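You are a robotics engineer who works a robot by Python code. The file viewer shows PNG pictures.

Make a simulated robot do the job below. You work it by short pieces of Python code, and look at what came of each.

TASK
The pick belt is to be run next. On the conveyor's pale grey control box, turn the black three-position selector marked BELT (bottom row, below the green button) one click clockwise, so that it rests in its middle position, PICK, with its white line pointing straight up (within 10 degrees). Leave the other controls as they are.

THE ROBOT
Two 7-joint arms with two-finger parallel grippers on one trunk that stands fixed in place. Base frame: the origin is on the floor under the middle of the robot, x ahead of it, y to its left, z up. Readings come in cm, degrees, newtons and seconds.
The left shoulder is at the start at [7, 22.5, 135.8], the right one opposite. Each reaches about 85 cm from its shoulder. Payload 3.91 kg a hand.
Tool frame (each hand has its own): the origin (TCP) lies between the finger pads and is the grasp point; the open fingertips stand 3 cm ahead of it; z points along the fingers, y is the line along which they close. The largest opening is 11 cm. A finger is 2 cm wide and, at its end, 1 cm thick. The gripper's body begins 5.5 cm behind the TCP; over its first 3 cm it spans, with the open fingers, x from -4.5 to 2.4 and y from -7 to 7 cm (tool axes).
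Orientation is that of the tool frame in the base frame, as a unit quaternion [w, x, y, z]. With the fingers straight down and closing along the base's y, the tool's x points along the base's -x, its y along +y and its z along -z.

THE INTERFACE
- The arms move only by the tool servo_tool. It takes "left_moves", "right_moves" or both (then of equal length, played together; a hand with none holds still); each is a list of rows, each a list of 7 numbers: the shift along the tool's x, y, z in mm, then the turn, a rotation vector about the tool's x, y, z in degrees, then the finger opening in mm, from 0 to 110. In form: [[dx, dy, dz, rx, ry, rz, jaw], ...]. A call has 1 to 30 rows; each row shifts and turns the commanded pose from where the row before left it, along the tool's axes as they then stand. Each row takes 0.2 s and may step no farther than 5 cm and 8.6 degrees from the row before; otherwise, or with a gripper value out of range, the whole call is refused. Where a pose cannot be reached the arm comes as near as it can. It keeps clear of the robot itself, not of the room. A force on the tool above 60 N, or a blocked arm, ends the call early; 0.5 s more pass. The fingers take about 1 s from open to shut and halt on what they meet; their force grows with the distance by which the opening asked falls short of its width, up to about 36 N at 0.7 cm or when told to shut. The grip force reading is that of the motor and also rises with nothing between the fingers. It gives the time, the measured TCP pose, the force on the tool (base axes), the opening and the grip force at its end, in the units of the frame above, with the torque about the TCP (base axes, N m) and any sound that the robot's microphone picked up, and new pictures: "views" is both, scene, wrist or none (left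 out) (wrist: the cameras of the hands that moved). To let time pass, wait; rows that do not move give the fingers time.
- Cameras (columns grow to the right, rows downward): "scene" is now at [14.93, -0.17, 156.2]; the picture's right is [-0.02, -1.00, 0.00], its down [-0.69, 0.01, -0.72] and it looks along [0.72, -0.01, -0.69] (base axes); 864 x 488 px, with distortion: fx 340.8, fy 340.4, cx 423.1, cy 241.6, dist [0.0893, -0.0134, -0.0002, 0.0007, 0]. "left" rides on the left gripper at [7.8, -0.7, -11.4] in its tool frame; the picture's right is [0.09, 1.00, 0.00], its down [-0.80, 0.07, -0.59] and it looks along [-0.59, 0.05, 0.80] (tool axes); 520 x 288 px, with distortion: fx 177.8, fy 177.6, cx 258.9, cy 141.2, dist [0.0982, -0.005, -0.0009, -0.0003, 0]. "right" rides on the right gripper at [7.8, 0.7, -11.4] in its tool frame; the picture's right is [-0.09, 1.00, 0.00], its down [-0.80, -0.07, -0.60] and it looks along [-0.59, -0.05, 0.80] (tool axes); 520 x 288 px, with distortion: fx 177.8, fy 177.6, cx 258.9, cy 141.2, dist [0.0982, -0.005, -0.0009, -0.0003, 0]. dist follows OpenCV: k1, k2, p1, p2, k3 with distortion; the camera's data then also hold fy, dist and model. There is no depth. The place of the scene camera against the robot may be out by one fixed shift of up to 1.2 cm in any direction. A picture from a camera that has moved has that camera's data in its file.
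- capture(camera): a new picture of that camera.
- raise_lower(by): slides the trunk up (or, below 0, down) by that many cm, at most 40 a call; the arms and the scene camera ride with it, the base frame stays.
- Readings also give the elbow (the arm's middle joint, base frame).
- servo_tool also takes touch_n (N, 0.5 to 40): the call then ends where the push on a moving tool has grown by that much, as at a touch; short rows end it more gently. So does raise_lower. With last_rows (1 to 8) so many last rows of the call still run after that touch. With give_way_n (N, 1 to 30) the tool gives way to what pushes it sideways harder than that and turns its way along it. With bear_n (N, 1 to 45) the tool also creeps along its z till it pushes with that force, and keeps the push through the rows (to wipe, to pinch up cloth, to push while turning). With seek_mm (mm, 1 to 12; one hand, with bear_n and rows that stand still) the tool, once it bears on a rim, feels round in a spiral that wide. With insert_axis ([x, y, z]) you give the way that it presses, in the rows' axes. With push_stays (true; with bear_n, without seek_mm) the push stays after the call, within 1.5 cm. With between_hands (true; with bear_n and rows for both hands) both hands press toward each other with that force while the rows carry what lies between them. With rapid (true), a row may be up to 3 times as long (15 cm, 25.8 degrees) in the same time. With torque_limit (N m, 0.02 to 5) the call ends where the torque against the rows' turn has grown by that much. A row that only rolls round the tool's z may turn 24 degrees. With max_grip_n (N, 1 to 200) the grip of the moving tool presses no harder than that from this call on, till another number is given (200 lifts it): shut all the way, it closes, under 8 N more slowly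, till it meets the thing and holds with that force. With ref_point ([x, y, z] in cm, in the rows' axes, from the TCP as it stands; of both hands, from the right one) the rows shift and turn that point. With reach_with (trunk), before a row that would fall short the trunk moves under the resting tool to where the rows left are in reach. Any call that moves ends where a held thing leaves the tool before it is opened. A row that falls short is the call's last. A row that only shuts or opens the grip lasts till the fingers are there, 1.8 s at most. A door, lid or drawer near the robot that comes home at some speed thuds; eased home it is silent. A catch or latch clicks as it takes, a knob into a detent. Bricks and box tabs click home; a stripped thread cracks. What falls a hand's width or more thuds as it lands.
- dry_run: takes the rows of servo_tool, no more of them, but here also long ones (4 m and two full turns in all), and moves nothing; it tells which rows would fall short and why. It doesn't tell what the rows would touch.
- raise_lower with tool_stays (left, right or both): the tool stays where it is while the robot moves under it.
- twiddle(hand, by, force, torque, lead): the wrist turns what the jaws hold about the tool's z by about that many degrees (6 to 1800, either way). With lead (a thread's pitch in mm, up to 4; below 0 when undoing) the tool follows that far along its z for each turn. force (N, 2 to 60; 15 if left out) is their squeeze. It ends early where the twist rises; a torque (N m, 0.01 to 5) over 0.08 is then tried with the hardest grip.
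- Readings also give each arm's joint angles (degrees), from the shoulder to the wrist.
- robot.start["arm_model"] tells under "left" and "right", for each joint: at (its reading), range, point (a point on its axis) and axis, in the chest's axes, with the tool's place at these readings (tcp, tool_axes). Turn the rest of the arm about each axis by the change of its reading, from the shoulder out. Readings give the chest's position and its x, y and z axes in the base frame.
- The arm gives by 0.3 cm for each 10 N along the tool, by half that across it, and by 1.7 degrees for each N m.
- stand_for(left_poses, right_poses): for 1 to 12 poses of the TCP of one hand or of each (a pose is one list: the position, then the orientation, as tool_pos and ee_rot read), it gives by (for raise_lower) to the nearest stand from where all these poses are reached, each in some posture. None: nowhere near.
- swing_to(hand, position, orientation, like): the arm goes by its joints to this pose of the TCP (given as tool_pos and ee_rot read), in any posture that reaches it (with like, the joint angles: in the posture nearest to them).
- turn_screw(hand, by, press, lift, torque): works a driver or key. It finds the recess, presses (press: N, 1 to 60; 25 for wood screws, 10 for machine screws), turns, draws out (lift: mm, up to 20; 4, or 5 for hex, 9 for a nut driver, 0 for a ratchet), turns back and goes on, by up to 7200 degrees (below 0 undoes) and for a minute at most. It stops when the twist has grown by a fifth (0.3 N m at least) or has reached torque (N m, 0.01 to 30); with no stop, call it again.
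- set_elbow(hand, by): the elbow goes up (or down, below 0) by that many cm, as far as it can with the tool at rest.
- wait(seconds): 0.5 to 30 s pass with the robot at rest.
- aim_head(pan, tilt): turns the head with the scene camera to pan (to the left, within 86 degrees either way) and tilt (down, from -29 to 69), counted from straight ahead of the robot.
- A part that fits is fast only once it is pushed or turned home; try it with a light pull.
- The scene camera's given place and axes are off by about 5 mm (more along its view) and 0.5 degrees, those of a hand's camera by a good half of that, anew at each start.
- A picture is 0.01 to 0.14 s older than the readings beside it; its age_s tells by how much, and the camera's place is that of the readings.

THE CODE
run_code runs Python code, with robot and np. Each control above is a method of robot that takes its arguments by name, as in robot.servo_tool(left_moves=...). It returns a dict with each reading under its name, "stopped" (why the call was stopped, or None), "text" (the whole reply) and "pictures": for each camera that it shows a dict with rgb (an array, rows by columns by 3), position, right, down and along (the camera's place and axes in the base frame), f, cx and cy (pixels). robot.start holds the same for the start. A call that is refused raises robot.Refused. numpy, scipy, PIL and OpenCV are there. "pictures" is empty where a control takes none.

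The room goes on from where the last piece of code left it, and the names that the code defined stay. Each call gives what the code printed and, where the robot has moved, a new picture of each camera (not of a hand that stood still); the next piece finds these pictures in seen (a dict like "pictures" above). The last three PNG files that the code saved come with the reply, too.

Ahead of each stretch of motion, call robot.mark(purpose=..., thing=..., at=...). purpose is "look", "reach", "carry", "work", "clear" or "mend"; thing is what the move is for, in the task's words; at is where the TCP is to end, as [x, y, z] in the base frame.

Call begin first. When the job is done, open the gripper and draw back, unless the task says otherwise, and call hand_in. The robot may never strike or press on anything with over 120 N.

Request:
begin()

```text
The code runs in /workdir/runs/start0.
time: 0.0
left_tool_pos: [44.96, 24.45, 129.14]
left_ee_rot: [0.0, -0.001, 1.0, 0.0]
left_contact_force: [-0.1, 0.4, 0.1]
left_torque: [-0.03, -0.02, 0.03]
left_opening: 11.02
left_finger_force: 0.0
left_joint angles: [-27.5, 140.7, 44.2, 107.0, -78.8, 42.3, 142.7]
left_elbow: [19.46, 40.48, 156.48]
right_tool_pos: [45.53, -23.54, 123.81]
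right_ee_rot: [0.0, 0.0, 1.0, 0.0]
right_contact_force: [-1.1, -0.2, 0.9]
right_torque: [0.01, -0.04, 0.01]
right_opening: 11.01
right_finger_force: 0.0
right_joint angles: [-26.0, 146.2, 32.5, 112.1, -60.2, 40.8, 152.8]
right_elbow: [19.64, -38.21, 158.06]
trunk travel left (down, up): [-85.3, 8.7]
chest position: [0.5, -0.06, 135.75]
chest axes: [[1.0, -0.0002, -0.0037], [0.0002, 1.0, -0.0001], [0.0037, 0.0001, 1.0]]
head pan, tilt: [-1.1, 43.7]
at 0 s; pictures: scene, right, left
```

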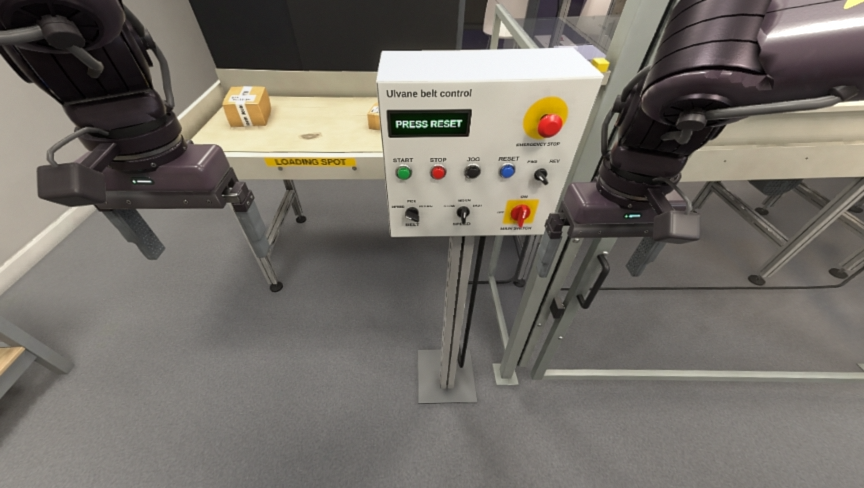

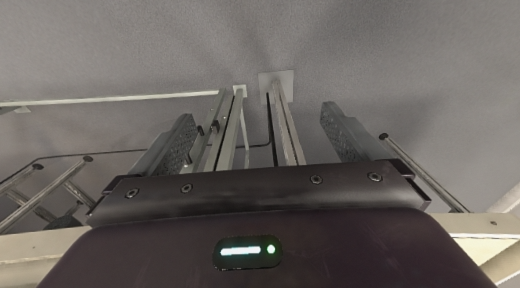

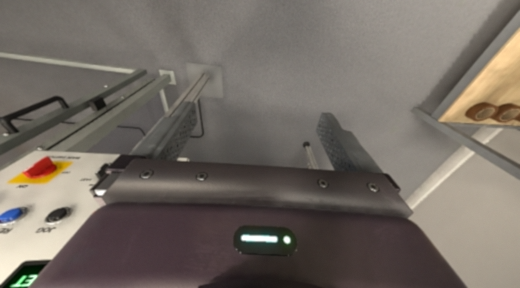

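```python
from PIL import Image
import cv2
S=robot.start
print(S.keys())
for k,p in S['pictures'].items():
    print(k,{a:b for a,b in p.items() if a!='rgb'})
print(S['arm_model'])
def crop(p,box,s,name):
    im=Image.fromarray(p['rgb']).crop(box)
    im=im.resize((im.width*s,im.height*s),Image.BICUBIC); im.save(name)
crop(S['pictures']['scene'],(370,40,620,250),5,'a.png')
crop(S['pictures']['scene'],(380,180,460,245),14,'b.png')
crop(S['pictures']['left'],(0,130,160,288),6,'c.png')
```

```text
dict_keys(['stopped', 'text', 'time', 'left_tool_pos', 'left_ee_rot', 'left_contact_force', 'left_torque', 'left_opening', 'left_finger_force', 'left_joint angles', 'left_elbow', 'right_tool_pos', 'right_ee_rot', 'right_contact_force', 'right_torque', 'right_opening', 'right_finger_force', 'right_joint angles', 'right_elbow', 'trunk travel left (down, up)', 'chest position', 'chest axes', 'head pan, tilt', 'pictures', 'arm_model'])
scene {'position': array([ 14.93,  -0.17, 156.2 ]), 'right': array([-1.920e-02, -9.998e-01,  1.000e-04]), 'down': array([-0.6937,  0.0132, -0.7202]), 'along': array([ 0.72  , -0.0139, -0.6938]), 'f': 340.8, 'cx': 423.1, 'cy': 241.6, 'fy': 340.4, 'dist': array([ 0.0893, -0.0134, -0.0002,  0.0007,  0.    ]), 'model': 'radial', 'age_s': 0.016}
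right {'position': array([ 37.57, -22.66, 135.11]), 'right': array([ 0.0875,  0.9962, -0.0018]), 'down': array([ 0.8021, -0.0694,  0.5932]), 'along': array([ 0.5908, -0.0534, -0.805 ]), 'f': 177.8, 'cx': 258.9, 'cy': 141.2, 'fy': 177.6, 'dist': array([ 0.0982, -0.005 , -0.0009, -0.0003,  0.    ]), 'model': 'radial', 'age_s': 0.024}
left {'position': array([ 37.16,  23.71, 140.34]), 'right': array([-8.800e-02,  9.961e-01, -5.000e-04]), 'down': array([0.8013, 0.071 , 0.594 ]), 'along': array([ 0.5918,  0.0519, -0.8044]), 'f': 177.8, 'cx': 258.9, 'cy': 141.2, 'fy': 177.6, 'dist': array([ 0.0982, -0.005 , -0.0009, -0.0003,  0.    ]), 'model': 'radial', 'age_s': 0.036}
{'left': {'at': [-27.46, 140.66, 44.22, 107.02, -78.82, 42.26, 142.74], 'range': [[-66.0, 170.0], [-23.0, 147.0], [-147.0, 147.0], [2.0, 144.0], [-84.0, 84.0], [-115.0, 115.0], [-172.0, 172.0]], 'point': [[6.5, 15.49, 0.04], [6.5, 22.49, 0.05], [9.69, 28.19, 6.23], [18.81, 40.43, 20.8], [39.9, 21.33, 18.19], [43.95, 24.39, 12.66], [43.99, 24.39, 7.16]], 'axis': [[0.0, -1.0, -0.0001], [0.889, 0.0, -0.4579], [-0.3542, -0.6338, -0.6876], [0.412, 0.5543, -0.7232], [-0.5844, -0.4482, -0.6765], [-0.6059, 0.7955, -0.0036], [-0.0065, -0.0004, 1.0]], 'slides': [False, False, False, False, False, False, False], 'tcp': [44.07, 24.4, -6.34], 'tool_axes': [[-1.0, -0.0006, -0.0065], [-0.0006, 1.0, 0.0004], [0.0065, 0.0004, -1.0]]}, 'right': {'at': [-25.96, 146.24, 32.5, 112.09, -60.19, 40.77, 152.75], 'range': [[-66.0, 170.0], [-23.0, 147.0], [-147.0, 147.0], [2.0, 144.0], [-84.0, 84.0], [-115.0, 115.0], [-172.0, 172.0]], 'point': [[6.5, -15.51, 0.04], [6.5, -22.51, 0.04], [9.75, -27.51, 6.78], [19.12, -38.29, 22.31], [40.07, -21.23, 13.03], [44.46, -23.47, 7.37], [44.49, -23.47, 1.87]], 'axis': [[0.0, -1.0, -0.0001], [-0.9007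, 0.0, 0.4344], [0.3612, -0.5557, 0.7488], [-0.2804, 0.7012, 0.6556], [0.6692, -0.3469, 0.6572], [0.4578, 0.8891, 0.0031], [0.0063, 0.0003, -1.0]], 'slides': [False, False, False, False, False, False, False], 'tcp': [44.58, -23.46, -11.63], 'tool_axes': [[-1.0, -0.0001, -0.0063], [-0.0001, 1.0, 0.0003], [0.0063, 0.0003, -1.0]]}}
at 0 s; pictures: a.png, b.png, c.png
```

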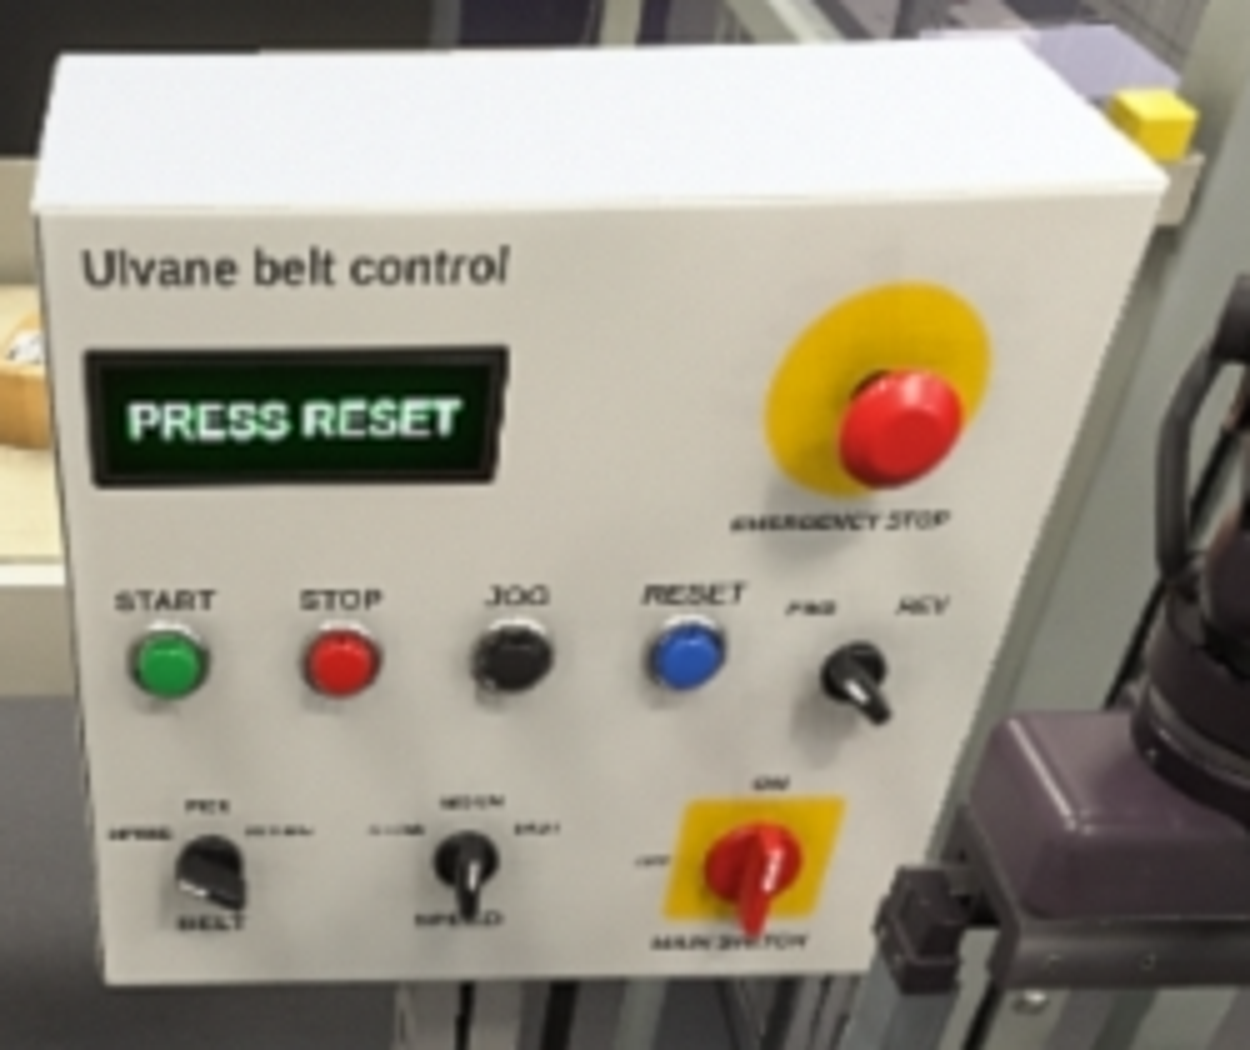

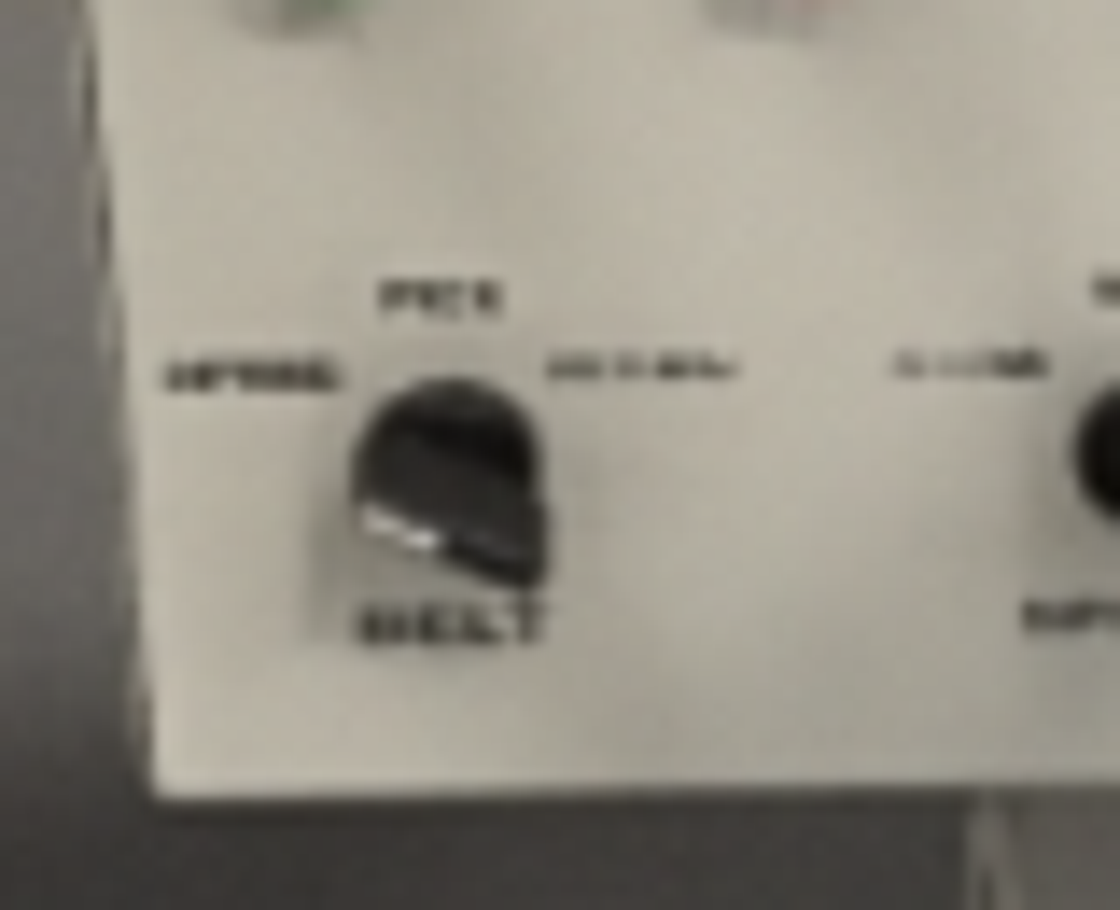

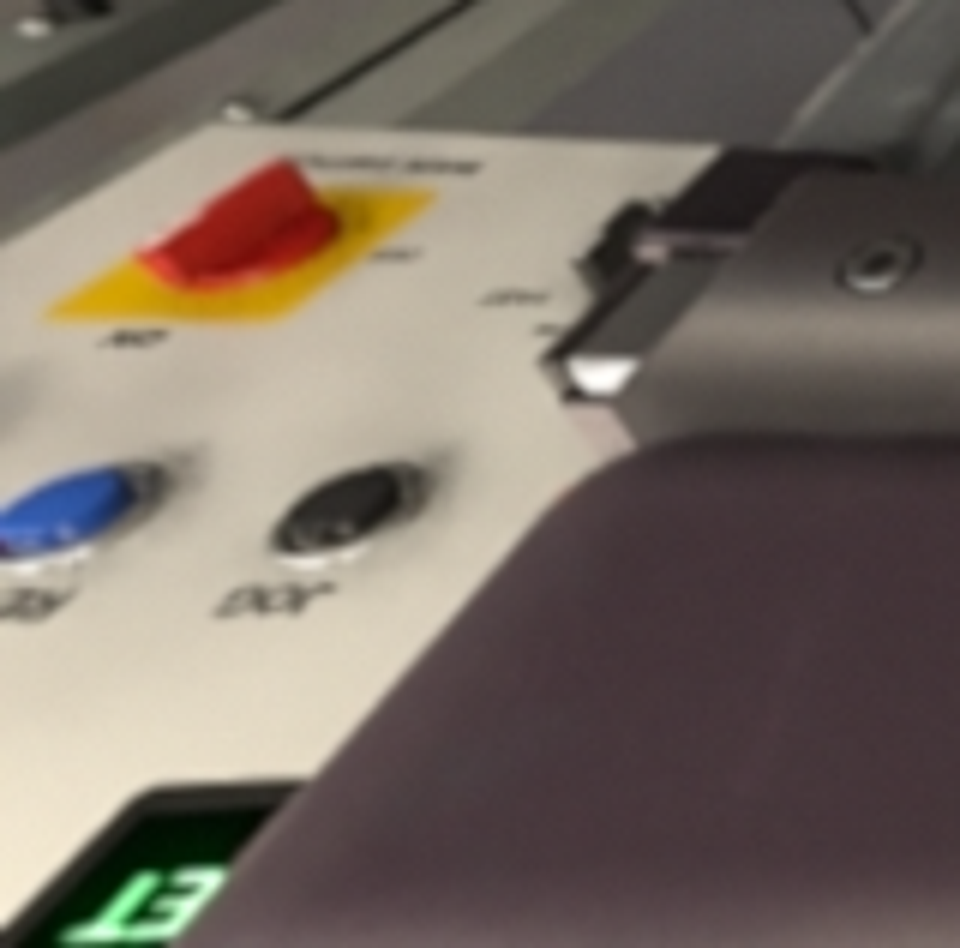

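```python
def ray(p,u,v):
    K=np.array([[p['f'],0,p['cx']],[0,p['fy'],p['cy']],[0,0,1]])
    x,y=cv2.undistortPointsIter(np.array([[[u,v]]],float),K,np.array(p['dist']),None,None,(3,100,1e-9))[0,0] if hasattr(cv2,'undistortPointsIter') else cv2.undistortPoints(np.array([[[u,v]]],float),K,np.array(p['dist']))[0,0]
    d=x*np.array(p['right'])+y*np.array(p['down'])+np.array(p['along'])
    return np.array(p['position'],float),d/np.linalg.norm(d)
def proj(p,X):
    X=np.atleast_2d(X)-p['position']
    R=np.array([p['right'],p['down'],p['along']])
    K=np.array([[p['f'],0,p['cx']],[0,p['fy'],p['cy']],[0,0,1]])
    return cv2.projectPoints((X@R.T).astype(float),np.zeros(3),np.zeros(3),K,np.array(p['dist']))[0][:,0]
def tri(rs):
    A=np.zeros((3,3));b=np.zeros(3)
    for o,d in rs:
        M=np.eye(3)-np.outer(d,d);A+=M;b+=M@o
    X=np.linalg.solve(A,b)
    return X,[np.linalg.norm(np.cross(X-o,d)) for o,d in rs]
sc=S['pictures']['scene'];lf=S['pictures']['left']
fs=lambda x,y:(370+x/5-.5,40+y/5-.5)
fl=lambda x,y:(x/6-.5,130+y/6-.5)
F={'ytr':((846,797),(45,318)),'ytl':((688,800),(278,322)),'ybl':((664,918),(440,190)),'jog':((515,661),(338,507)),'reset':((686,659),(60,510)),'disp':((497,482),(150,785)),'ON':((771,783),(133,338)),'JOGt':((517,596),(275,601))}
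np.set_printoptions(precision=2,suppress=True)
for k,(a,b) in F.items():
    print(k,tri([ray(sc,*fs(*a)),ray(lf,*fl(*b))]))
# box corners on horizontal planes
for n,c in dict(tfl=(33,208),tfr=(1168,183),tbl=(60,55),tbr=(1020,38)).items():
    o,d=ray(sc,*fs(*c)); print(n,o+d*(141-o[2])/d[2])
for n,c in dict(bl=(106,984),br=(860,973)).items():
    o,d=ray(sc,*fs(*c)); print(n,o+d*(108-o[2])/d[2])
```

```text
ytr (array([ 74.15, -26.17, 111.29]), [np.float64(0.10440805762534051), np.float64(0.10440805762535352)])
ytl (array([ 73.93, -19.36, 111.45]), [np.float64(0.1047850782845722), np.float64(0.104785078284572)])
ybl (array([ 73.66, -19.35, 104.92]), [np.float64(0.1605604216082632), np.float64(0.16056042160825096)])
jog (array([ 73.23, -11.09, 118.95]), [np.float64(0.11185828102340724), np.float64(0.11185828102339684)])
reset (array([ 73.22, -17.83, 118.95]), [np.float64(0.08146145207446046), np.float64(0.0814614520744571)])
disp (array([ 74.39,  -9.84, 125.87]), [np.float64(0.13737997550032266), np.float64(0.13737997550029274)])
ON (array([ 73.92, -22.72, 112.27]), [np.float64(0.11512106083911021), np.float64(0.11512106083912843)])
JOGt (array([ 74.09, -11.02, 121.34]), [np.float64(0.10449665323177261), np.float64(0.10449665323177672)])
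tfl [ 58.87   4.69 141.  ]
tfr [ 58.94 -22.61 141.  ]
tbl [ 70.73   4.79 141.  ]
tbr [ 70.59 -22.83 141.  ]
bl [ 66.66   5.54 108.  ]
br [ 66.71 -25.6  108.  ]
at 0 s; pictures: none, as the robot has not moved
```

```python
def onx(p,u,v,x):
    o,d=ray(p,u,v);return o+d*(x-o[0])/d[0]
for n,c in dict(tfl=(36,215),tfr=(1166,190),bl=(106,984),br=(860,973),start=(166,600),pick=(208,806),belt=(211,922),speed=(460,919),norm=(472,801)).items():
    print(n,onx(sc,*fs(*c),74))
def rect(p,x,y0,y1,z0,z1,s,name=None):
    ys=np.arange(y0,y1,-1/s);zs=np.arange(z0,z1,-1/s)
    Y,Z=np.meshgrid(ys,zs)
    uv=proj(p,np.c_[np.full(Y.size,x),Y.ravel(),Z.ravel()]).reshape(Y.shape+(2,)).astype(np.float32)
    im=cv2.remap(p['rgb'],uv[...,0],uv[...,1],cv2.INTER_CUBIC)
    if name: Image.fromarray(im).save(name)
    return im
ims=[robot.capture(camera='scene')['pictures']['scene'] for i in range(6)]
sc2=dict(ims[0]);sc2['rgb']=np.mean([i['rgb'] for i in ims],0).astype(np.uint8)
rect(sc2,74,10,-34,140,98,24,'a.png')
rect(sc2,74,8,-14,122,100,48,'b.png')
fb=lambda x,y:(380+x/14-.5,180+y/14-.5)
for x in (74,73.5,73,72,71.5,71):
    print(x,[onx(sc,*fb(*c),x) for c in [(365,515),(440,545),(535,580),(447,378),(353,470),(540,470)]])
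```

```text
tfl [ 74.     6.29 135.55]
tfr [ 74.   -30.3  135.59]
bl [ 74.     6.35 101.16]
br [ 74.   -29.17 101.22]
start [ 74.     2.66 121.52]
pick [ 74.     1.28 111.57]
belt [ 74.     1.3  104.96]
speed [ 74.   -10.11 104.95]
norm [ 74.   -10.09 111.66]
74 [array([ 74.  ,   2.62, 107.24]), array([ 74.  ,   1.44, 106.6 ]), array([ 74.  ,  -0.09, 105.83]), array([ 74.  ,   1.24, 109.99]), array([ 74.  ,   2.78, 108.17]), array([ 74.  ,  -0.19, 108.13])]
73.5 [array([ 73.5 ,   2.6 , 107.66]), array([ 73.5 ,   1.42, 107.02]), array([ 73.5 ,  -0.09, 106.26]), array([ 73.5 ,   1.23, 110.38]), array([ 73.5 ,   2.75, 108.58]), array([ 73.5 ,  -0.19, 108.53])]
73 [array([ 73.  ,   2.57, 108.07]), array([ 73.  ,   1.41, 107.44]), array([ 73.  ,  -0.09, 106.69]), array([ 73.  ,   1.22, 110.78]), array([ 73.  ,   2.73, 108.98]), array([ 73.  ,  -0.19, 108.94])]
72 [array([ 72.  ,   2.53, 108.9 ]), array([ 72.  ,   1.38, 108.28]), array([ 72.  ,  -0.09, 107.54]), array([ 72.  ,   1.2 , 111.56]), array([ 72.  ,   2.68, 109.8 ]), array([ 72.  ,  -0.19, 109.75])]
71.5 [array([ 71.5 ,   2.5 , 109.31]), array([ 71.5 ,   1.37, 108.7 ]), array([ 71.5 ,  -0.09, 107.96]), array([ 71.5 ,   1.18, 111.95]), array([ 71.5 ,   2.65, 110.2 ]), array([ 71.5 ,  -0.19, 110.16])]
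71 [array([ 71.  ,   2.48, 109.73]), array([ 71.  ,   1.36, 109.12]), array([ 71.  ,  -0.09, 108.39]), array([ 71.  ,   1.17, 112.34]), array([ 71.  ,   2.63, 110.61]), array([ 71.  ,  -0.19, 110.57])]
at 0 s; pictures: a.png, b.png
```

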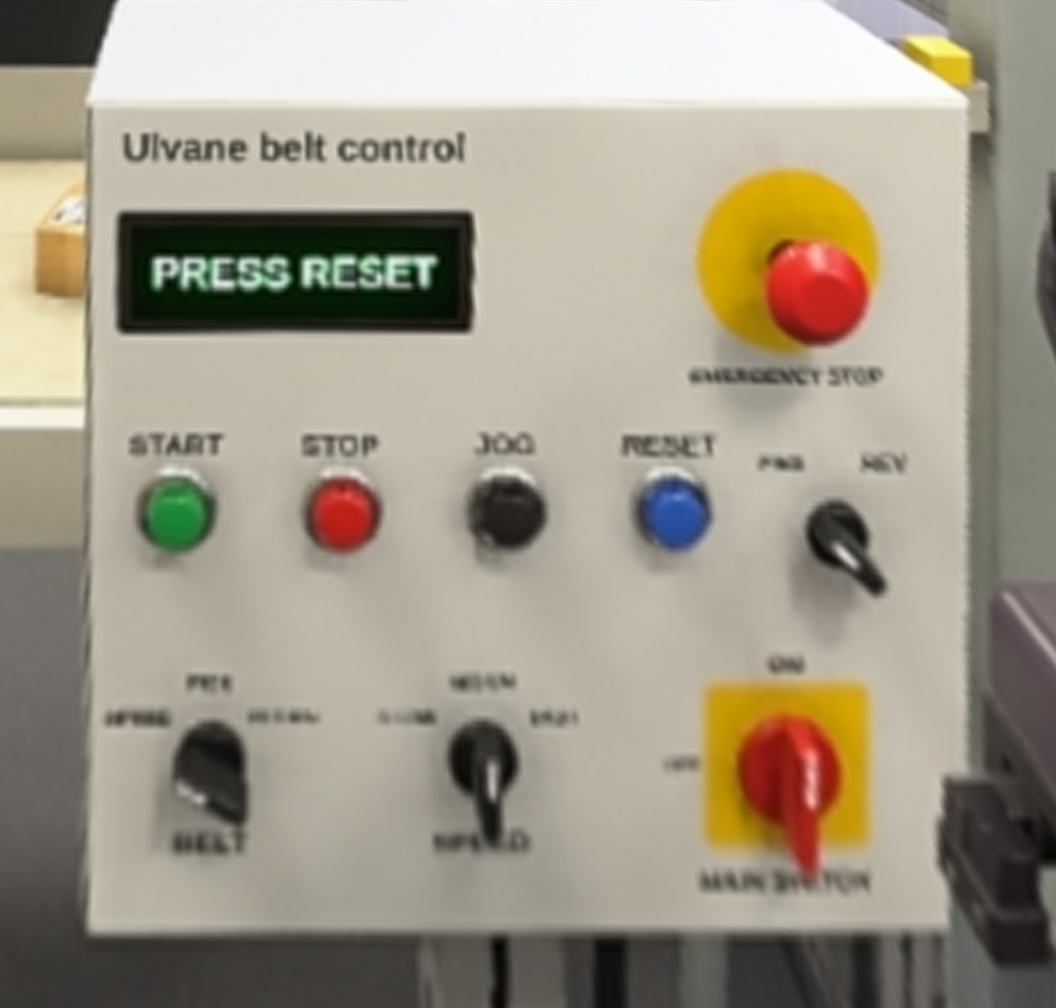

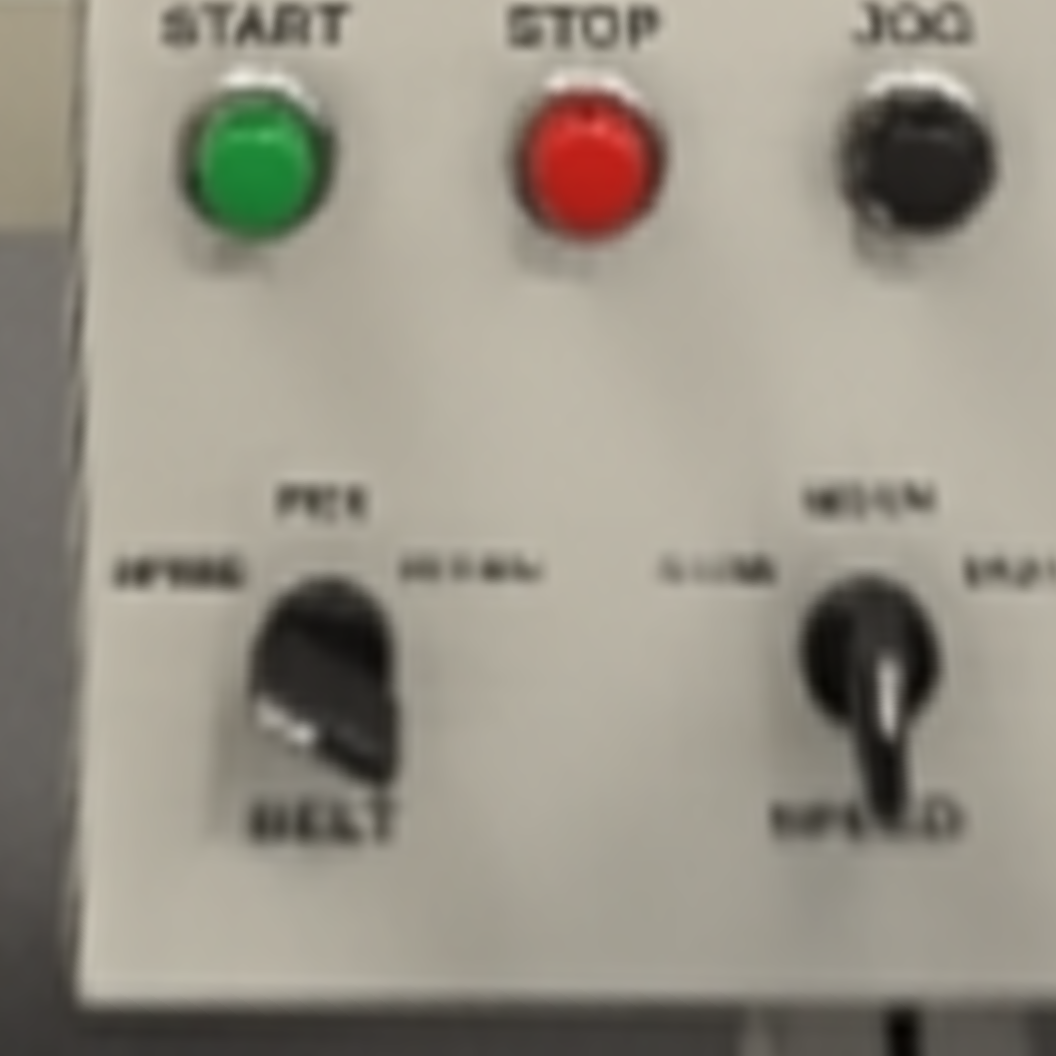

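```python
from scipy.spatial.transform import Rotation as Rot, Slerp
def q2R(q): return Rot.from_quat([q[1],q[2],q[3],q[0]])
def R2q(R):
    q=R.as_quat();return [float(q[3]),float(q[0]),float(q[1]),float(q[2])]
def Rtool(a):
    # a: clockwise angle (robot's view) of tool x from straight up
    a=np.radians(a);x=np.array([0,-np.sin(a),np.cos(a)]);z=np.array([1.,0,0]);y=np.cross(z,x)
    return Rot.from_matrix(np.c_[x,y,z])
def rows_from(poses,jaws):
    out=[]
    for (p0,R0),(p1,R1),j in zip(poses[:-1],poses[1:],jaws):
        out.append([float(v) for v in (*R0.inv().apply((np.array(p1)-np.array(p0))*10),*(R0.inv()*R1).as_rotvec(degrees=True),j)])
    return out
def seg(p0,R0,p1,R1,n,ease=True):
    sl=Slerp([0,1],Rot.concatenate([R0,R1]))
    w=np.ones(n)
    if ease and n>=6: w[0]=w[-1]=.4;w[1]=w[-2]=.8
    t=np.clip(np.r_[0,np.cumsum(w)/w.sum()],0,1)
    return [(np.array(p0)*(1-s)+np.array(p1)*s,sl(s)) for s in t],t
for h in('left','right'):
    p0=np.array(S[h+'_tool_pos']);R0=q2R(S[h+'_ee_rot'])
    for a in(-60,120):
        ang=np.degrees((R0.inv()*Rtool(a)).magnitude())
        P,_=seg(p0,R0,[62,1.3,108.5],Rtool(a),22)
        P+=[(np.array([70,1.3,108.5]),Rtool(a+k)) for k in(0,20,40,60)]+[(np.array([60,1.3,108.5]),Rtool(a+60))]
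        r=robot.dry_run(**{h+'_moves':rows_from(P,[40]*40)})
        print(h,a,ang,r['text'],'\n')
```

```text
left -60 138.66540801498576 left hand would fall short: row 5, 6, 7, 8, 9, 10, 11, 12, 13, 14, 15, 16, 17, 18, 19, 20, 21, 22, 23, 24, 25, 26, 27 (row 5: joint 2, 5 at its end (1 is at the shoulder); short by 1.8 cm and 7.0 degrees; another posture of the arm reaches the last pose; with reach_with the robot looks for a place from which the rows are in reach) 

left 120 104.42630082389302 left hand would fall short: row 9, 10, 11, 12, 13, 14, 15, 16, 17, 18, 19, 20, 21, 22, 23, 24, 25, 26, 27 (row 9: joint 1, 7 at its end (1 is at the shoulder); short by 1.3 cm and 4.0 degrees; another posture of the arm reaches the last pose; with reach_with the robot looks for a place from which the rows are in reach) 

right -60 138.59037789072914 right hand would fall short: row 6, 7, 8, 9, 10, 11, 12, 13, 14, 15, 16, 17, 18, 19, 20, 21, 22, 23, 24, 25, 26, 27 (row 6: joint 1, 7 at its end (1 is at the shoulder); short by 0.3 cm and 1.0 degrees; another posture of the arm reaches the last pose; with reach_with the robot looks for a place from which the rows are in reach) 

right 120 104.47751218592994 right hand would fall short: row 8, 9, 10, 11, 12, 13, 14, 15, 16, 17, 18, 19, 20, 21, 22, 23, 24, 25, 26, 27 (row 8: joint 2, 5 at its end (1 is at the shoulder); short by 0.9 cm and 3.0 degrees; another posture of the arm reaches the last pose; with reach_with the robot looks for a place from which the rows are in reach)
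at 0 s; pictures: scene
```

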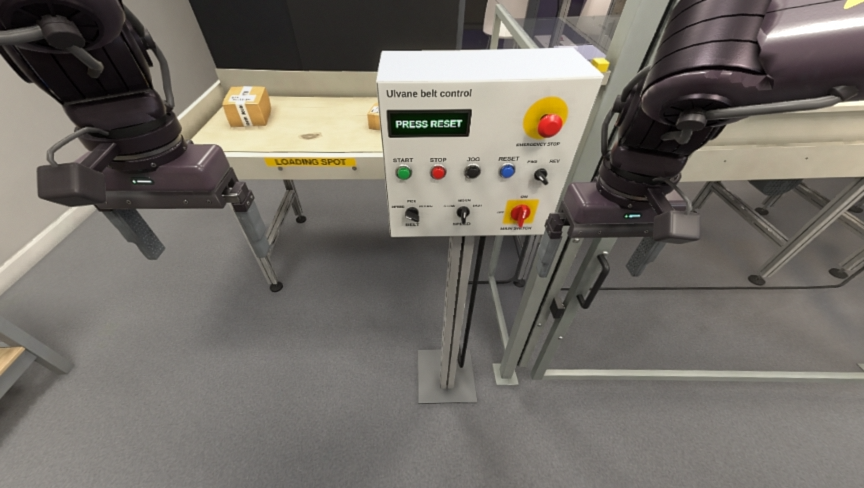

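```python
from scipy.optimize import least_squares
AM=S['arm_model'];CP=np.array(S['chest position']);CA=np.array(S['chest axes']).T
def fk(h,q,cp=None,pts=False):
    m=AM[h];cp=CP if cp is None else cp
    R=np.eye(3);t=np.zeros(3);P=[]
    for i in range(7):
        a=np.array(m['axis'][i]);a=a/np.linalg.norm(a);p=np.array(m['point'][i])
        P.append(cp+CA@(R@p+t))
        Ri=cv2.Rodrigues(a*np.radians(q[i]-m['at'][i]))[0]
        t=R@(p-Ri@p)+t;R=R@Ri
    pos=cp+CA@(R@np.array(m['tcp'])+t);RR=CA@R@np.array(m['tool_axes']).T
    return (pos,RR,P) if pts else (pos,RR)
def ik(h,pos,R,q0,w=0.01,qref=None,margin=5,cp=None):
    rg=np.array(AM[h]['range']);qref=q0 if qref is None else qref;Rm=R.as_matrix()
    def f(q):
        p,RR=fk(h,q,cp)
        return np.r_[p-pos,Rot.from_matrix(Rm.T@RR).as_rotvec()*30,w*(q-qref)/10]
    r=least_squares(f,np.clip(q0,rg[:,0]+margin+.1,rg[:,1]-margin-.1),bounds=(rg[:,0]+margin,rg[:,1]-margin),max_nfev=150)
    return r.x,np.linalg.norm(r.fun[:6])
np.set_printoptions(precision=1,suppress=True,linewidth=150)
rng=np.random.default_rng(0)
for h in('left','right'):
    q0=np.array(S[h+'_joint angles']);print(h,q0,fk(h,q0)[0]);rg=np.array(AM[h]['range'])
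    for a in(-60,120):
        sols=[]
        for k in range(14):
            q,e=ik(h,np.array([63,1.3,108.5]),Rtool(a),q0 if k==0 else rng.uniform(rg[:,0],rg[:,1]),0.03,q0)
            if e<.2 and not any(np.abs(q-s).max()<10 for s in sols): sols.append(q)
        for q in sorted(sols,key=lambda q:np.linalg.norm(q-q0)):
            print('  ',a,q,round(np.linalg.norm(q-q0)),'elbow',fk(h,q,pts=True)[2][3])
```

```text
left [-27.5 140.7  44.2 107.  -78.8  42.3 142.7] [ 44.5  24.3 129.2]
   -60 [  96.    -6.8 -142.    82.7  -49.5  -78.    71.2] 304 elbow [ 36.6  17.7 137.3]
   -60 [  21.3    6.2  -55.2   82.4   50.8  -16.5 -107.1] 337 elbow [ 19.   24.  108.2]
   120 [  6.1 -11.2 -29.3  85.8  30.4  -2.4  50.9] 229 elbow [ 11.8  15.6 106.9]
   120 [  96.    -7.  -142.    82.6  -50.3  -77.9 -108. ] 388 elbow [ 36.6  17.6 137.3]
right [-26.  146.2  32.5 112.1 -60.2  40.8 152.8] [ 45.  -23.5 123.9]
   -60 [  5.6 -17.6 -27.1  82.5  28.7   1.2 105.9] 210 elbow [ 11.5 -12.6 107.8]
   -60 [  94.5  -13.  -142.    77.1  -57.7  -74.5  -41.2] 350 elbow [ 36.  -14.6 136.5]
   120 [  93.7   -6.3 -138.    80.6  -42.   -79.3  119.5] 289 elbow [ 36.7 -18.  136.2]
   120 [ 21.1   0.7 -54.3  78.7  51.1 -14.2 -49.8] 298 elbow [ 18.9 -21.3 108.2]
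at 0 s; pictures: none, as the robot has not moved
```

```python
def ikfix(h,pos,R,q0,i,val,cp=None,margin=3):
    rg=np.array(AM[h]['range']);Rm=R.as_matrix();idx=[k for k in range(7) if k!=i]
    def full(x):
        q=np.zeros(7);q[idx]=x;q[i]=val;return q
    def f(x):
        p,RR=fk(h,full(x),cp)
        return np.r_[p-pos,cv2.Rodrigues(Rm.T@RR)[0].ravel()*30]
    lo,hi=rg[idx,0]+margin,rg[idx,1]-margin
    r=least_squares(f,np.clip(np.array(q0)[idx],lo+.1,hi-.1),bounds=(lo,hi),max_nfev=40)
    return full(r.x),np.linalg.norm(r.fun)
for h,a,qs in(('left',120,[6,-11,-29,86,30,-2,51]),('right',-60,[5.6,-17,-27,82,29,1,106])):
    q0=np.array(S[h+'_joint angles'])
    for dz in(0,-20):
        q=np.array(qs,float);print(h,a,dz)
        for v in range(0,145,15):
            cp=CP+[0,0,dz]
            q,e=ikfix(h,np.array([63,1.3,108.5]),Rtool(a),q,1,v,cp)
            print('   ',q,round(e,1),round(np.linalg.norm(q-q0)),fk(h,q,cp,True)[2][3])
```

```text
left 120 0
    [ 14.4   0.  -44.3  83.9  43.4 -10.   64.3] 0.0 232 [ 15.8  21.  107.1]
    [ 40.9  15.  -84.   79.4  63.9 -35.2  91.9] 0.0 258 [ 26.5  28.3 113.6]
    [ 52.7  30.  -96.8  92.9  56.8 -43.  106.4] 5.5 256 [ 28.3  35.7 119.3]
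    [ 55.   45.  -95.1 106.2  43.9 -40.5 114.5] 11.6 241 [ 25.4  42.2 122.6]
    [ 56.7  60.  -93.3 118.   33.  -37.1 121.8] 17.7 228 [ 20.9  47.4 126.5]
    [ 57.8  75.  -92.  129.   25.4 -32.9 127.4] 23.7 218 [ 15.2  50.9 130.5]
    [ -7.4  90.  -25.1 139.4  20.5 -28.8 131.7] 29.2 154 [  8.7  52.4 134.7]
    [-63.  105.   34.6 134.1  19.1 -37.3 144.6] 26.2 139 [ 15.7  51.1 138.3]
    [-63.  120.   36.7 128.4  16.8 -46.2 157.6] 22.6 139 [ 22.   47.8 141.6]
    [-63.  135.   35.9 122.6  15.7 -54.9 169. ] 18.8 144 [ 27.4  42.8 144.3]
left 120 -20
    [ 30.5   0.  -46.7 102.1  53.  -38.3  48.8] 0.0 253 [23.4 21.  90.6]
    [ 48.8  15.  -67.8 100.7  61.8 -52.5  68.4] 0.0 262 [29.6 28.4 96.9]
    [  93.    30.  -107.5  106.9   20.1  -75.3  145.6] 1.1 271 [ 33.9  35.8 116.6]
    [ 85.   45.  -96.3 116.8  15.1 -64.7 139.9] 7.0 249 [ 29.5  42.2 113.6]
    [ 82.5  60.  -92.5 126.5  10.5 -54.7 141.1] 13.0 235 [ 23.6  47.4 113.5]
    [ 81.7  75.  -91.1 135.7   7.8 -45.9 142.8] 18.8 225 [ 16.6  50.9 114.3]
    [ 57.5  90.  -66.9 141.    6.4 -33.3 144.3] 24.2 190 [  9.   52.4 115.4]
    [-63.  105.   56.6 137.5   4.3 -45.8 154.1] 19.7 136 [ 15.9  51.  119. ]
    [-63.  120.   57.5 129.9   1.7 -53.8 163.9] 14.9 136 [ 22.2  47.6 122.3]
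    [-63.  135.   54.4 122.1   4.7 -62.4 169. ] 9.9 142 [ 27.5  42.5 124.9]
right -60 0
    [ 20.3   0.  -53.   78.8  50.3 -13.3 129.1] 0.0 218 [ 18.5 -21.  108. ]
    [ 51.9  15.  -98.9  78.8  65.8 -45.9 161.7] 1.5 255 [ 30.  -28.4 117.3]
    [ 53.9  30.  -96.9  94.3  53.9 -43.7 167.8] 7.4 239 [ 28.6 -35.9 119.7]
    [ 51.   45.  -91.3 108.3  44.1 -39.  169. ] 13.6 221 [ 24.6 -42.4 121.5]
    [ 48.1  60.  -88.2 121.   38.7 -34.5 169. ] 20.1 208 [ 19.5 -47.6 124.6]
    [ 46.   75.  -87.2 132.5  36.3 -30.1 169. ] 26.3 199 [ 14.  -51.  129.1]
    [ 100.5   90.  -144.   141.    35.4  -23.   169. ] 32.1 254 [  8.4 -52.6 134.4]
    [ 107.7  105.  -144.   141.    18.8  -13.   169. ] 35.1 247 [  1.2 -51.9 132.2]
    [ 118.9  120.  -144.   141.    -0.7   -6.5  169. ] 37.5 244 [ -4.5 -49.1 127.6]
    [ 133.   135.  -144.   141.   -22.1   -4.9  169. ] 38.7 247 [ -6.8 -44.6 120.7]
right -60 -20
    [ 36.2   0.  -53.6  97.6  58.5 -40.4 112. ] 0.0 235 [ 25.7 -21.   92.3]
    [ 61.7  15.  -82.6  96.2  66.2 -61.2 138.8] 0.0 255 [ 33.1 -28.4 102. ]
    [ 74.6  30.  -93.  106.7  44.1 -66.9 169. ] 3.9 249 [ 33.  -35.8 108.5]
    [ 68.2  45.  -87.  118.9  37.1 -57.9 169. ] 10.3 230 [ 28.  -42.4 107.5]
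    [ 64.5  60.  -85.7 129.8  34.9 -49.8 169. ] 16.7 218 [ 22.2 -47.6 108.7]
    [ 61.8  75.  -86.  140.   34.4 -42.6 169. ] 22.6 209 [ 15.6 -51.  111.3]
    [ 62.8  90.  -90.7 141.   33.1 -25.4 169. ] 28.8 201 [  8.8 -52.6 114.8]
    [ 123.9  105.  -144.   141.    15.8  -15.3  169. ] 32.1 256 [  2.4 -51.9 110.7]
    [ 135.6  120.  -144.   141.    -4.4   -8.9  169. ] 34.4 254 [ -1.6 -49.1 104.6]
    [ 150.1  135.  -144.   141.   -26.2   -7.5  169. ] 35.3 259 [ -1.8 -44.6  97.3]
at 0 s; pictures: none, as the robot has not moved
```

```python
h='left';q0=np.array(S['left_joint angles'])
for xg in(58,62):
  for v in(0,8):
    qg,e=ikfix(h,np.array([xg,1.3,108.5]),Rtool(120),[14,0,-44,84,43,-10,64],1,v)
    print(xg,qg,e)
    for s in np.linspace(0,1,11):
        p,R,P=fk(h,q0+(qg-q0)*s,pts=True)
        print('   ',p,'tip',p+3*R[:,2],'elbow',P[3],'wrist',P[5], 'z',R[:,2])
for x in(62,66,70.3):
  for a in(120,180):
    for v in(-5,0,5):
        print(x,a,ikfix(h,np.array([x,1.3,108.5]),Rtool(a),[14,0,-44,84,43,-10,64-(a-120)],1,v))
print(robot.stand_for(left_poses=[[x,1.3,108.5]+R2q(Rtool(a)) for x in(60,70.5) for a in(120,180)])['text'])
```

```text
58 [  4.9   0.  -43.8  93.6  44.1  -7.4  57.5] 3.552713678800501e-14
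    [ 44.5  24.3 129.2] tip [ 44.6  24.3 126.2] elbow [ 19.4  40.4 156.5] wrist [ 44.5  24.3 148.2] z [ 0.  0. -1.]
    [ 48.2  28.8 127.4] tip [ 48.7  28.1 124.6] elbow [ 16.2  45.8 152.3] wrist [ 45.2  33.2 145.7] z [ 0.2 -0.2 -1. ]
    [ 51.2  32.7 124.8] tip [ 52.2  31.4 122.3] elbow [ 13.1  49.8 146.6] wrist [ 44.8  40.6 140.9] z [ 0.3 -0.4 -0.8]
    [ 53.5  35.5 121.3] tip [ 55.1  33.9 119.3] elbow [ 10.4  52.  140. ] wrist [ 43.8  45.5 134.1] z [ 0.5 -0.5 -0.7]
    [ 55.4  36.7 117.2] tip [ 57.5  35.  115.8] elbow [  8.3  52.3 132.7] wrist [ 42.6  47.4 126.2] z [ 0.7 -0.6 -0.5]
    [ 57.   35.8 112.8] tip [ 59.4  34.3 112. ] elbow [  7.   50.7 125.5] wrist [ 41.7  45.8 118. ] z [ 0.8 -0.5 -0.3]
    [ 58.2  32.7 108.7] tip [ 60.9  31.5 108.4] elbow [  6.6  47.2 118.8] wrist [ 41.2  40.9 110.8] z [ 0.9 -0.4 -0.1]
    [ 59.2  27.3 105.6] tip [ 62.   26.4 105.6] elbow [  7.   42.1 113.1] wrist [ 41.   33.  105.6] z [ 1.  -0.3 -0. ]
    [ 59.7  19.8 104.2] tip [ 62.6  19.3 104.3] elbow [  8.1  35.8 108.9] wrist [ 40.9  23.  103.3] z [ 1.  -0.2  0. ]
    [ 59.4  10.9 105. ] tip [ 62.4  10.7 105.2] elbow [  9.5  28.6 106.5] wrist [ 40.4  12.1 104.2] z [ 1.  -0.1  0. ]
    [ 58.    1.3 108.5] tip [ 61.    1.3 108.5] elbow [ 11.  21. 106.] wrist [ 39.    1.3 108.5] z [ 1. -0.  0.]
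58 [ 14.2   8.  -56.5  91.8  54.9 -15.   66.8] 1.971445288933766e-11
    [ 44.5  24.3 129.2] tip [ 44.6  24.3 126.2] elbow [ 19.4  40.4 156.5] wrist [ 44.5  24.3 148.2] z [ 0.  0. -1.]
    [ 48.7  29.2 127.7] tip [ 49.3  28.5 124.8] elbow [ 16.1  45.6 152.7] wrist [ 45.3  33.2 145.9] z [ 0.2 -0.2 -1. ]
    [ 52.1  33.5 125.3] tip [ 53.2  32.3 122.8] elbow [ 13.   49.5 147.5] wrist [ 45.   40.7 141.4] z [ 0.4 -0.4 -0.8]
    [ 54.8  36.6 122.1] tip [ 56.5  35.2 120. ] elbow [ 10.5  51.8 141.2] wrist [ 44.1  45.7 134.9] z [ 0.6 -0.5 -0.7]
    [ 56.9  38.1 118.1] tip [ 59.1  36.6 116.7] elbow [  8.8  52.4 134.3] wrist [ 43.2  47.7 127.1] z [ 0.7 -0.5 -0.5]
    [ 58.7  37.5 113.7] tip [ 61.2  36.1 112.9] elbow [  8.   51.3 127.3] wrist [ 42.6  46.1 119.1] z [ 0.8 -0.5 -0.3]
    [ 60.1  34.3 109.6] tip [ 62.9  33.2 109.3] elbow [  8.3  48.4 120.7] wrist [ 42.5  41.1 112. ] z [ 0.9 -0.4 -0.1]
    [ 61.   28.6 106.5] tip [ 63.9  27.9 106.4] elbow [  9.4  44.1 115. ] wrist [ 42.6  33.1 106.8] z [ 1.  -0.2 -0. ]
    [ 61.2  20.7 104.9] tip [ 64.2  20.3 105. ] elbow [ 11.2  38.5 110.7] wrist [ 42.4  23.1 104.4] z [ 1.  -0.1  0. ]
    [ 60.4  11.3 105.6] tip [ 63.4  11.2 105.7] elbow [ 13.3  32.  108. ] wrist [ 41.4  12.1 105. ] z [ 1. -0.  0.]
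    [ 58.    1.3 108.5] tip [ 61.    1.3 108.5] elbow [ 15.4  25.  107. ] wrist [ 39.    1.3 108.5] z [ 1. -0.  0.]
62 [ 12.5   0.  -44.1  85.9  43.5  -9.5  62.9] 6.035991289805324e-13
    [ 44.5  24.3 129.2] tip [ 44.6  24.3 126.2] elbow [ 19.4  40.4 156.5] wrist [ 44.5  24.3 148.2] z [ 0.  0. -1.]
    [ 48.7  29.2 128.2] tip [ 49.2  28.5 125.4] elbow [ 16.   45.8 152.4] wrist [ 45.3  33.5 146.4] z [ 0.2 -0.2 -1. ]
    [ 52.1  33.7 126.3] tip [ 53.2  32.5 123.8] elbow [ 12.8  49.8 146.8] wrist [ 44.9  41.4 142.2] z [ 0.4 -0.4 -0.8]
    [ 54.8  37.4 123.3] tip [ 56.5  35.9 121.4] elbow [ 10.2  52.  140.1] wrist [ 44.   46.9 135.7] z [ 0.6 -0.5 -0.7]
    [ 57.1  39.5 119.3] tip [ 59.3  37.9 117.9] elbow [  8.4  52.3 132.8] wrist [ 43.2  49.2 127.8] z [ 0.7 -0.5 -0.4]
    [ 59.   39.3 114.6] tip [ 61.6  37.9 113.8] elbow [  7.7  50.7 125.5] wrist [ 42.8  48.  119.4] z [ 0.9 -0.5 -0.3]
    [ 60.7  36.4 109.9] tip [ 63.5  35.3 109.5] elbow [  7.9  47.2 118.8] wrist [ 43.1  43.2 111.9] z [ 0.9 -0.4 -0.1]
    [ 62.2  30.7 106.1] tip [ 65.2  30.  106.1] elbow [  9.1  42.1 113.2] wrist [ 43.8  35.1 106.3] z [ 1.  -0.2 -0. ]
    [ 63.3  22.4 104.2] tip [ 66.2  22.  104.3] elbow [ 10.9  35.8 109.1] wrist [ 44.4  24.7 103.6] z [ 1.  -0.1  0. ]
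    [ 63.3  12.2 104.9] tip [ 66.3  12.1 105. ] elbow [ 12.9  28.6 107. ] wrist [ 44.4  13.  104.4] z [ 1. -0.  0.]
    [ 62.    1.3 108.5] tip [ 65.    1.3 108.5] elbow [ 14.9  21.  106.8] wrist [ 43.    1.3 108.5] z [1. 0. 0.]
62 [ 21.9   8.  -58.4  84.1  53.5 -18.2  73.8] 0.0003713706141014395
    [ 44.5  24.3 129.2] tip [ 44.6  24.3 126.2] elbow [ 19.4  40.4 156.5] wrist [ 44.5  24.3 148.2] z [ 0.  0. -1.]
    [ 49.2  29.6 128.4] tip [ 49.8  29.  125.5] elbow [ 15.9  45.6 152.8] wrist [ 45.4  33.6 146.6] z [ 0.2 -0.2 -1. ]
    [ 52.9  34.7 126.6] tip [ 54.2  33.6 124.1] elbow [ 12.7  49.5 147.6] wrist [ 45.   41.6 142.5] z [ 0.4 -0.4 -0.8]
    [ 55.9  38.8 123.7] tip [ 57.7  37.5 121.7] elbow [ 10.3  51.8 141.3] wrist [ 44.3  47.2 136.2] z [ 0.6 -0.4 -0.7]
    [ 58.3  41.2 119.7] tip [ 60.6  39.9 118.3] elbow [  8.8  52.4 134.4] wrist [ 43.7  49.5 128.4] z [ 0.8 -0.4 -0.5]
    [ 60.4  41.  114.9] tip [ 63.1  39.9 114. ] elbow [  8.6  51.2 127.3] wrist [ 43.6  48.2 120.2] z [ 0.9 -0.4 -0.3]
    [ 62.3  37.9 110.2] tip [ 65.2  37.1 109.7] elbow [  9.5  48.4 120.8] wrist [ 44.2  43.2 112.8] z [ 1.  -0.3 -0.1]
    [ 63.8  31.7 106.4] tip [ 66.8  31.2 106.3] elbow [ 11.3  44.  115.3] wrist [ 45.1  35.  107.3] z [ 1.  -0.2 -0. ]
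    [ 64.6  22.9 104.6] tip [ 67.6  22.7 104.6] elbow [ 13.8  38.4 111.2] wrist [ 45.7  24.5 104.7] z [ 1.  -0.1 -0. ]
    [ 64.2  12.4 105.3] tip [ 67.2  12.3 105.3] elbow [ 16.6  31.9 108.9] wrist [ 45.2  12.8 105.2] z [ 1. -0.  0.]
    [ 62.    1.3 108.5] tip [ 65.    1.3 108.5] elbow [ 19.1  24.9 108.4] wrist [ 43.    1.3 108.5] z [ 1. -0.  0.]
62 120 (array([  8.3,  -5. , -37.1,  86.9,  37.6,  -5.8,  56.9]), np.float64(3.1795826044424495e-14))
62 120 (array([ 12.5,   0. , -44.1,  85.9,  43.5,  -9.5,  62.9]), np.float64(6.035991289805324e-13))
62 120 (array([ 17.8,   5. , -52.4,  84.8,  49.6, -14.4,  69.4]), np.float64(1.4426151002569846e-13))
62 180 (array([  8.3,  -5. , -37.1,  86.9,  37.6,  -5.8,  -3.1]), np.float64(2.2071948549698802e-14))
62 180 (array([ 12.5,   0. , -44.1,  85.9,  43.6,  -9.5,   2.9]), np.float64(1.3081891458786821e-11))
62 180 (array([ 17.8,   5. , -52.4,  84.8,  49.7, -14.5,   9.4]), np.float64(1.4404261314790502e-13))
66 120 (array([ 16.1,  -5. , -37.3,  78.2,  37.3,  -6.7,  62.2]), np.float64(8.881633052728202e-12))
66 120 (array([ 20.4,   0. , -45.4,  77.2,  42.9, -11.2,  69.2]), np.float64(6.629621284240484e-14))
66 120 (array([ 26. ,   5. , -55.2,  76. ,  48.5, -17. ,  77.2]), np.float64(0.00017513717532514347))
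66 180 (array([ 16.1,  -5. , -37.3,  78.2,  37.3,  -6.8,   2.2]), np.float64(5.049126752194588e-11))
66 180 (array([ 20.4,   0. , -45.4,  77.2,  42.9, -11.2,   9.3]), np.float64(3.527715098746953e-14))
66 180 (array([ 26. ,   5. , -55.2,  76. ,  48.5, -17. ,  17.2]), np.float64(0.00010241450217148673))
70.3 120 (array([ 25.1,  -5. , -39. ,  67.3,  37.1,  -7.3,  69.4]), np.float64(2.262883104719651e-11))
70.3 120 (array([ 29.7,   0. , -49.1,  66.1,  42.4, -12.9,  78.3]), np.float64(3.9571314065414964e-14))
70.3 120 (array([ 36.1,   5. , -62. ,  64.8,  47.3, -20.5,  89. ]), np.float64(3.1142356186565265e-12))
70.3 180 (array([ 25.1,  -5. , -39. ,  67.3,  37.1,  -7.3,   9.4]), np.float64(2.4019783254308907e-11))
70.3 180 (array([ 29.7,   0. , -49.2,  66.1,  42.4, -12.9,  18.4]), np.float64(0.00023954622535757948))
70.3 180 (array([ 36.2,   5. , -62. ,  64.8,  47.4, -20.5,  29. ]), np.float64(1.730983463885608e-12))
by: -10.0
at 0 s; pictures: scene
```

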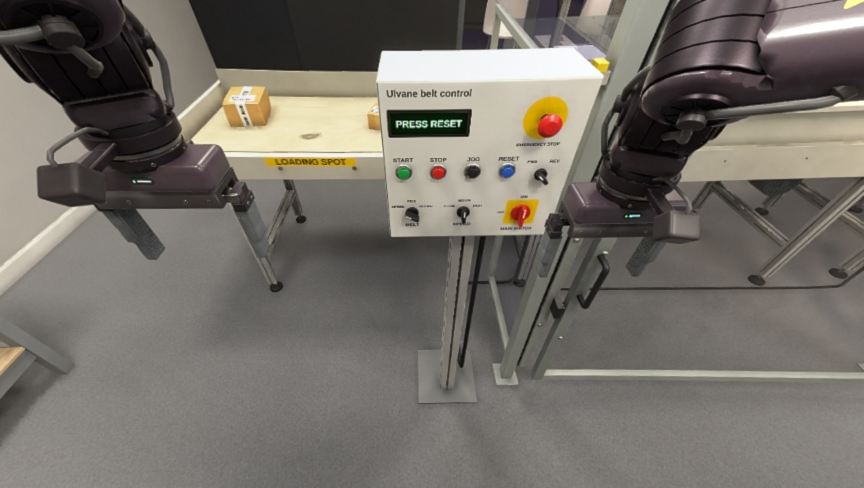

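```python
for x in(58,60,62,64,66,70.5):
    print(x,[robot.stand_for(left_poses=[[x,1.3,108.5]+R2q(Rtool(a))])['text'] for a in(120,150,180,-60,0)],[robot.stand_for(right_poses=[[x,1.3,108.5]+R2q(Rtool(a))])['text'] for a in(120,180,-60,0)])
```

```text
58 ['by: 0.0', 'by: 0.0', 'by: 0.0', 'by: 0.0', 'by: 0.0'] ['by: 0.0', 'by: 0.0', 'by: 0.0', 'by: 0.0']
60 ['by: 0.0', 'by: 0.0', 'by: 0.0', 'by: 0.0', 'by: 0.0'] ['by: 0.0', 'by: 0.0', 'by: 0.0', 'by: 0.0']
62 ['by: 0.0', 'by: 0.0', 'by: 0.0', 'by: 0.0', 'by: 0.0'] ['by: 0.0', 'by: 0.0', 'by: 0.0', 'by: 0.0']
64 ['by: 0.0', 'by: 0.0', 'by: 0.0', 'by: 0.0', 'by: 0.0'] ['by: 0.0', 'by: 0.0', 'by: 0.0', 'by: 0.0']
66 ['by: 0.0', 'by: 0.0', 'by: 0.0', 'by: 0.0', 'by: 0.0'] ['by: -10.0', 'by: -10.0', 'by: -10.0', 'by: -10.0']
70.5 ['by: -10.0', 'by: -10.0', 'by: -10.0', 'by: -10.0', 'by: -10.0'] ['by: -10.0', 'by: -10.0', 'by: -10.0', 'by: -10.0']
at 0 s; pictures: scene
```

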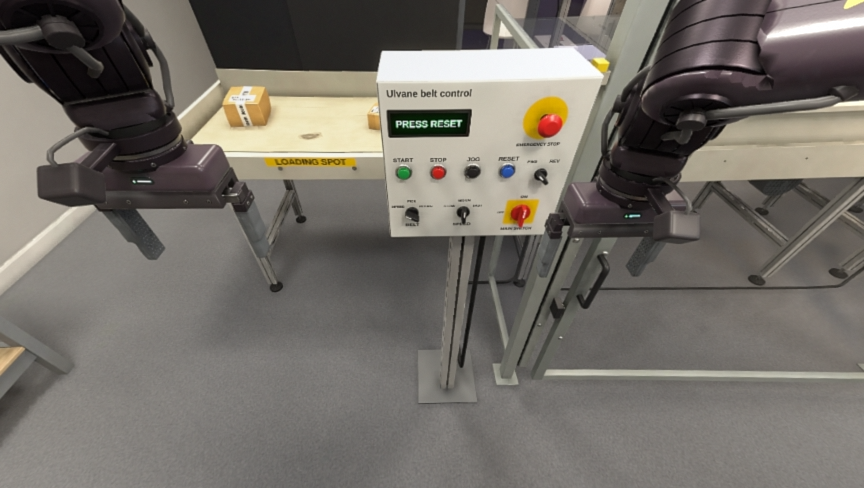

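```python
pg=[61,1.3,108.5]
qg,e=ikfix('left',np.array(pg),Rtool(120),[14,0,-44,84,43,-10,64],1,1)
robot.mark(purpose='reach',thing='BELT selector',at=pg)
try:
    r=robot.swing_to(hand='left',position=pg,orientation=R2q(Rtool(120)),like=[float(v) for v in qg])
    print(r['text'])
except robot.Refused as ex: print('refused',ex)
```

```text
time: 5.8
left_tool_pos: [60.95, 1.33, 108.54]
left_ee_rot: [0.612, -0.354, 0.613, -0.352]
left_contact_force: [-0.4, 0.2, 0.1]
left_torque: [-0.03, -0.01, -0.02]
left_opening: 11.02
left_finger_force: 0.0
left_joint angles: [10.9, 1.2, -45.5, 88.8, 45.0, -10.0, 62.1]
left_elbow: [14.17, 21.67, 106.67]
right_tool_pos: [45.59, -23.59, 123.75]
right_ee_rot: [0.0, 0.0, 1.0, 0.001]
right_contact_force: [0.2, -0.6, -0.5]
right_torque: [0.04, 0.02, 0.02]
right_opening: 11.01
right_finger_force: 0.0
right_joint angles: [-26.1, 146.3, 32.5, 112.0, -60.1, 40.8, 152.8]
right_elbow: [19.8, -38.17, 157.86]
trunk travel left (down, up): [-85.3, 8.7]
chest position: [0.36, -0.26, 135.77]
chest axes: [[1.0, 0.0, -0.0035], [0.0, 1.0, 0.0011], [0.0035, -0.0011, 1.0]]
head pan, tilt: [-1.1, 43.7]
at 6 s; pictures: scene, left
```

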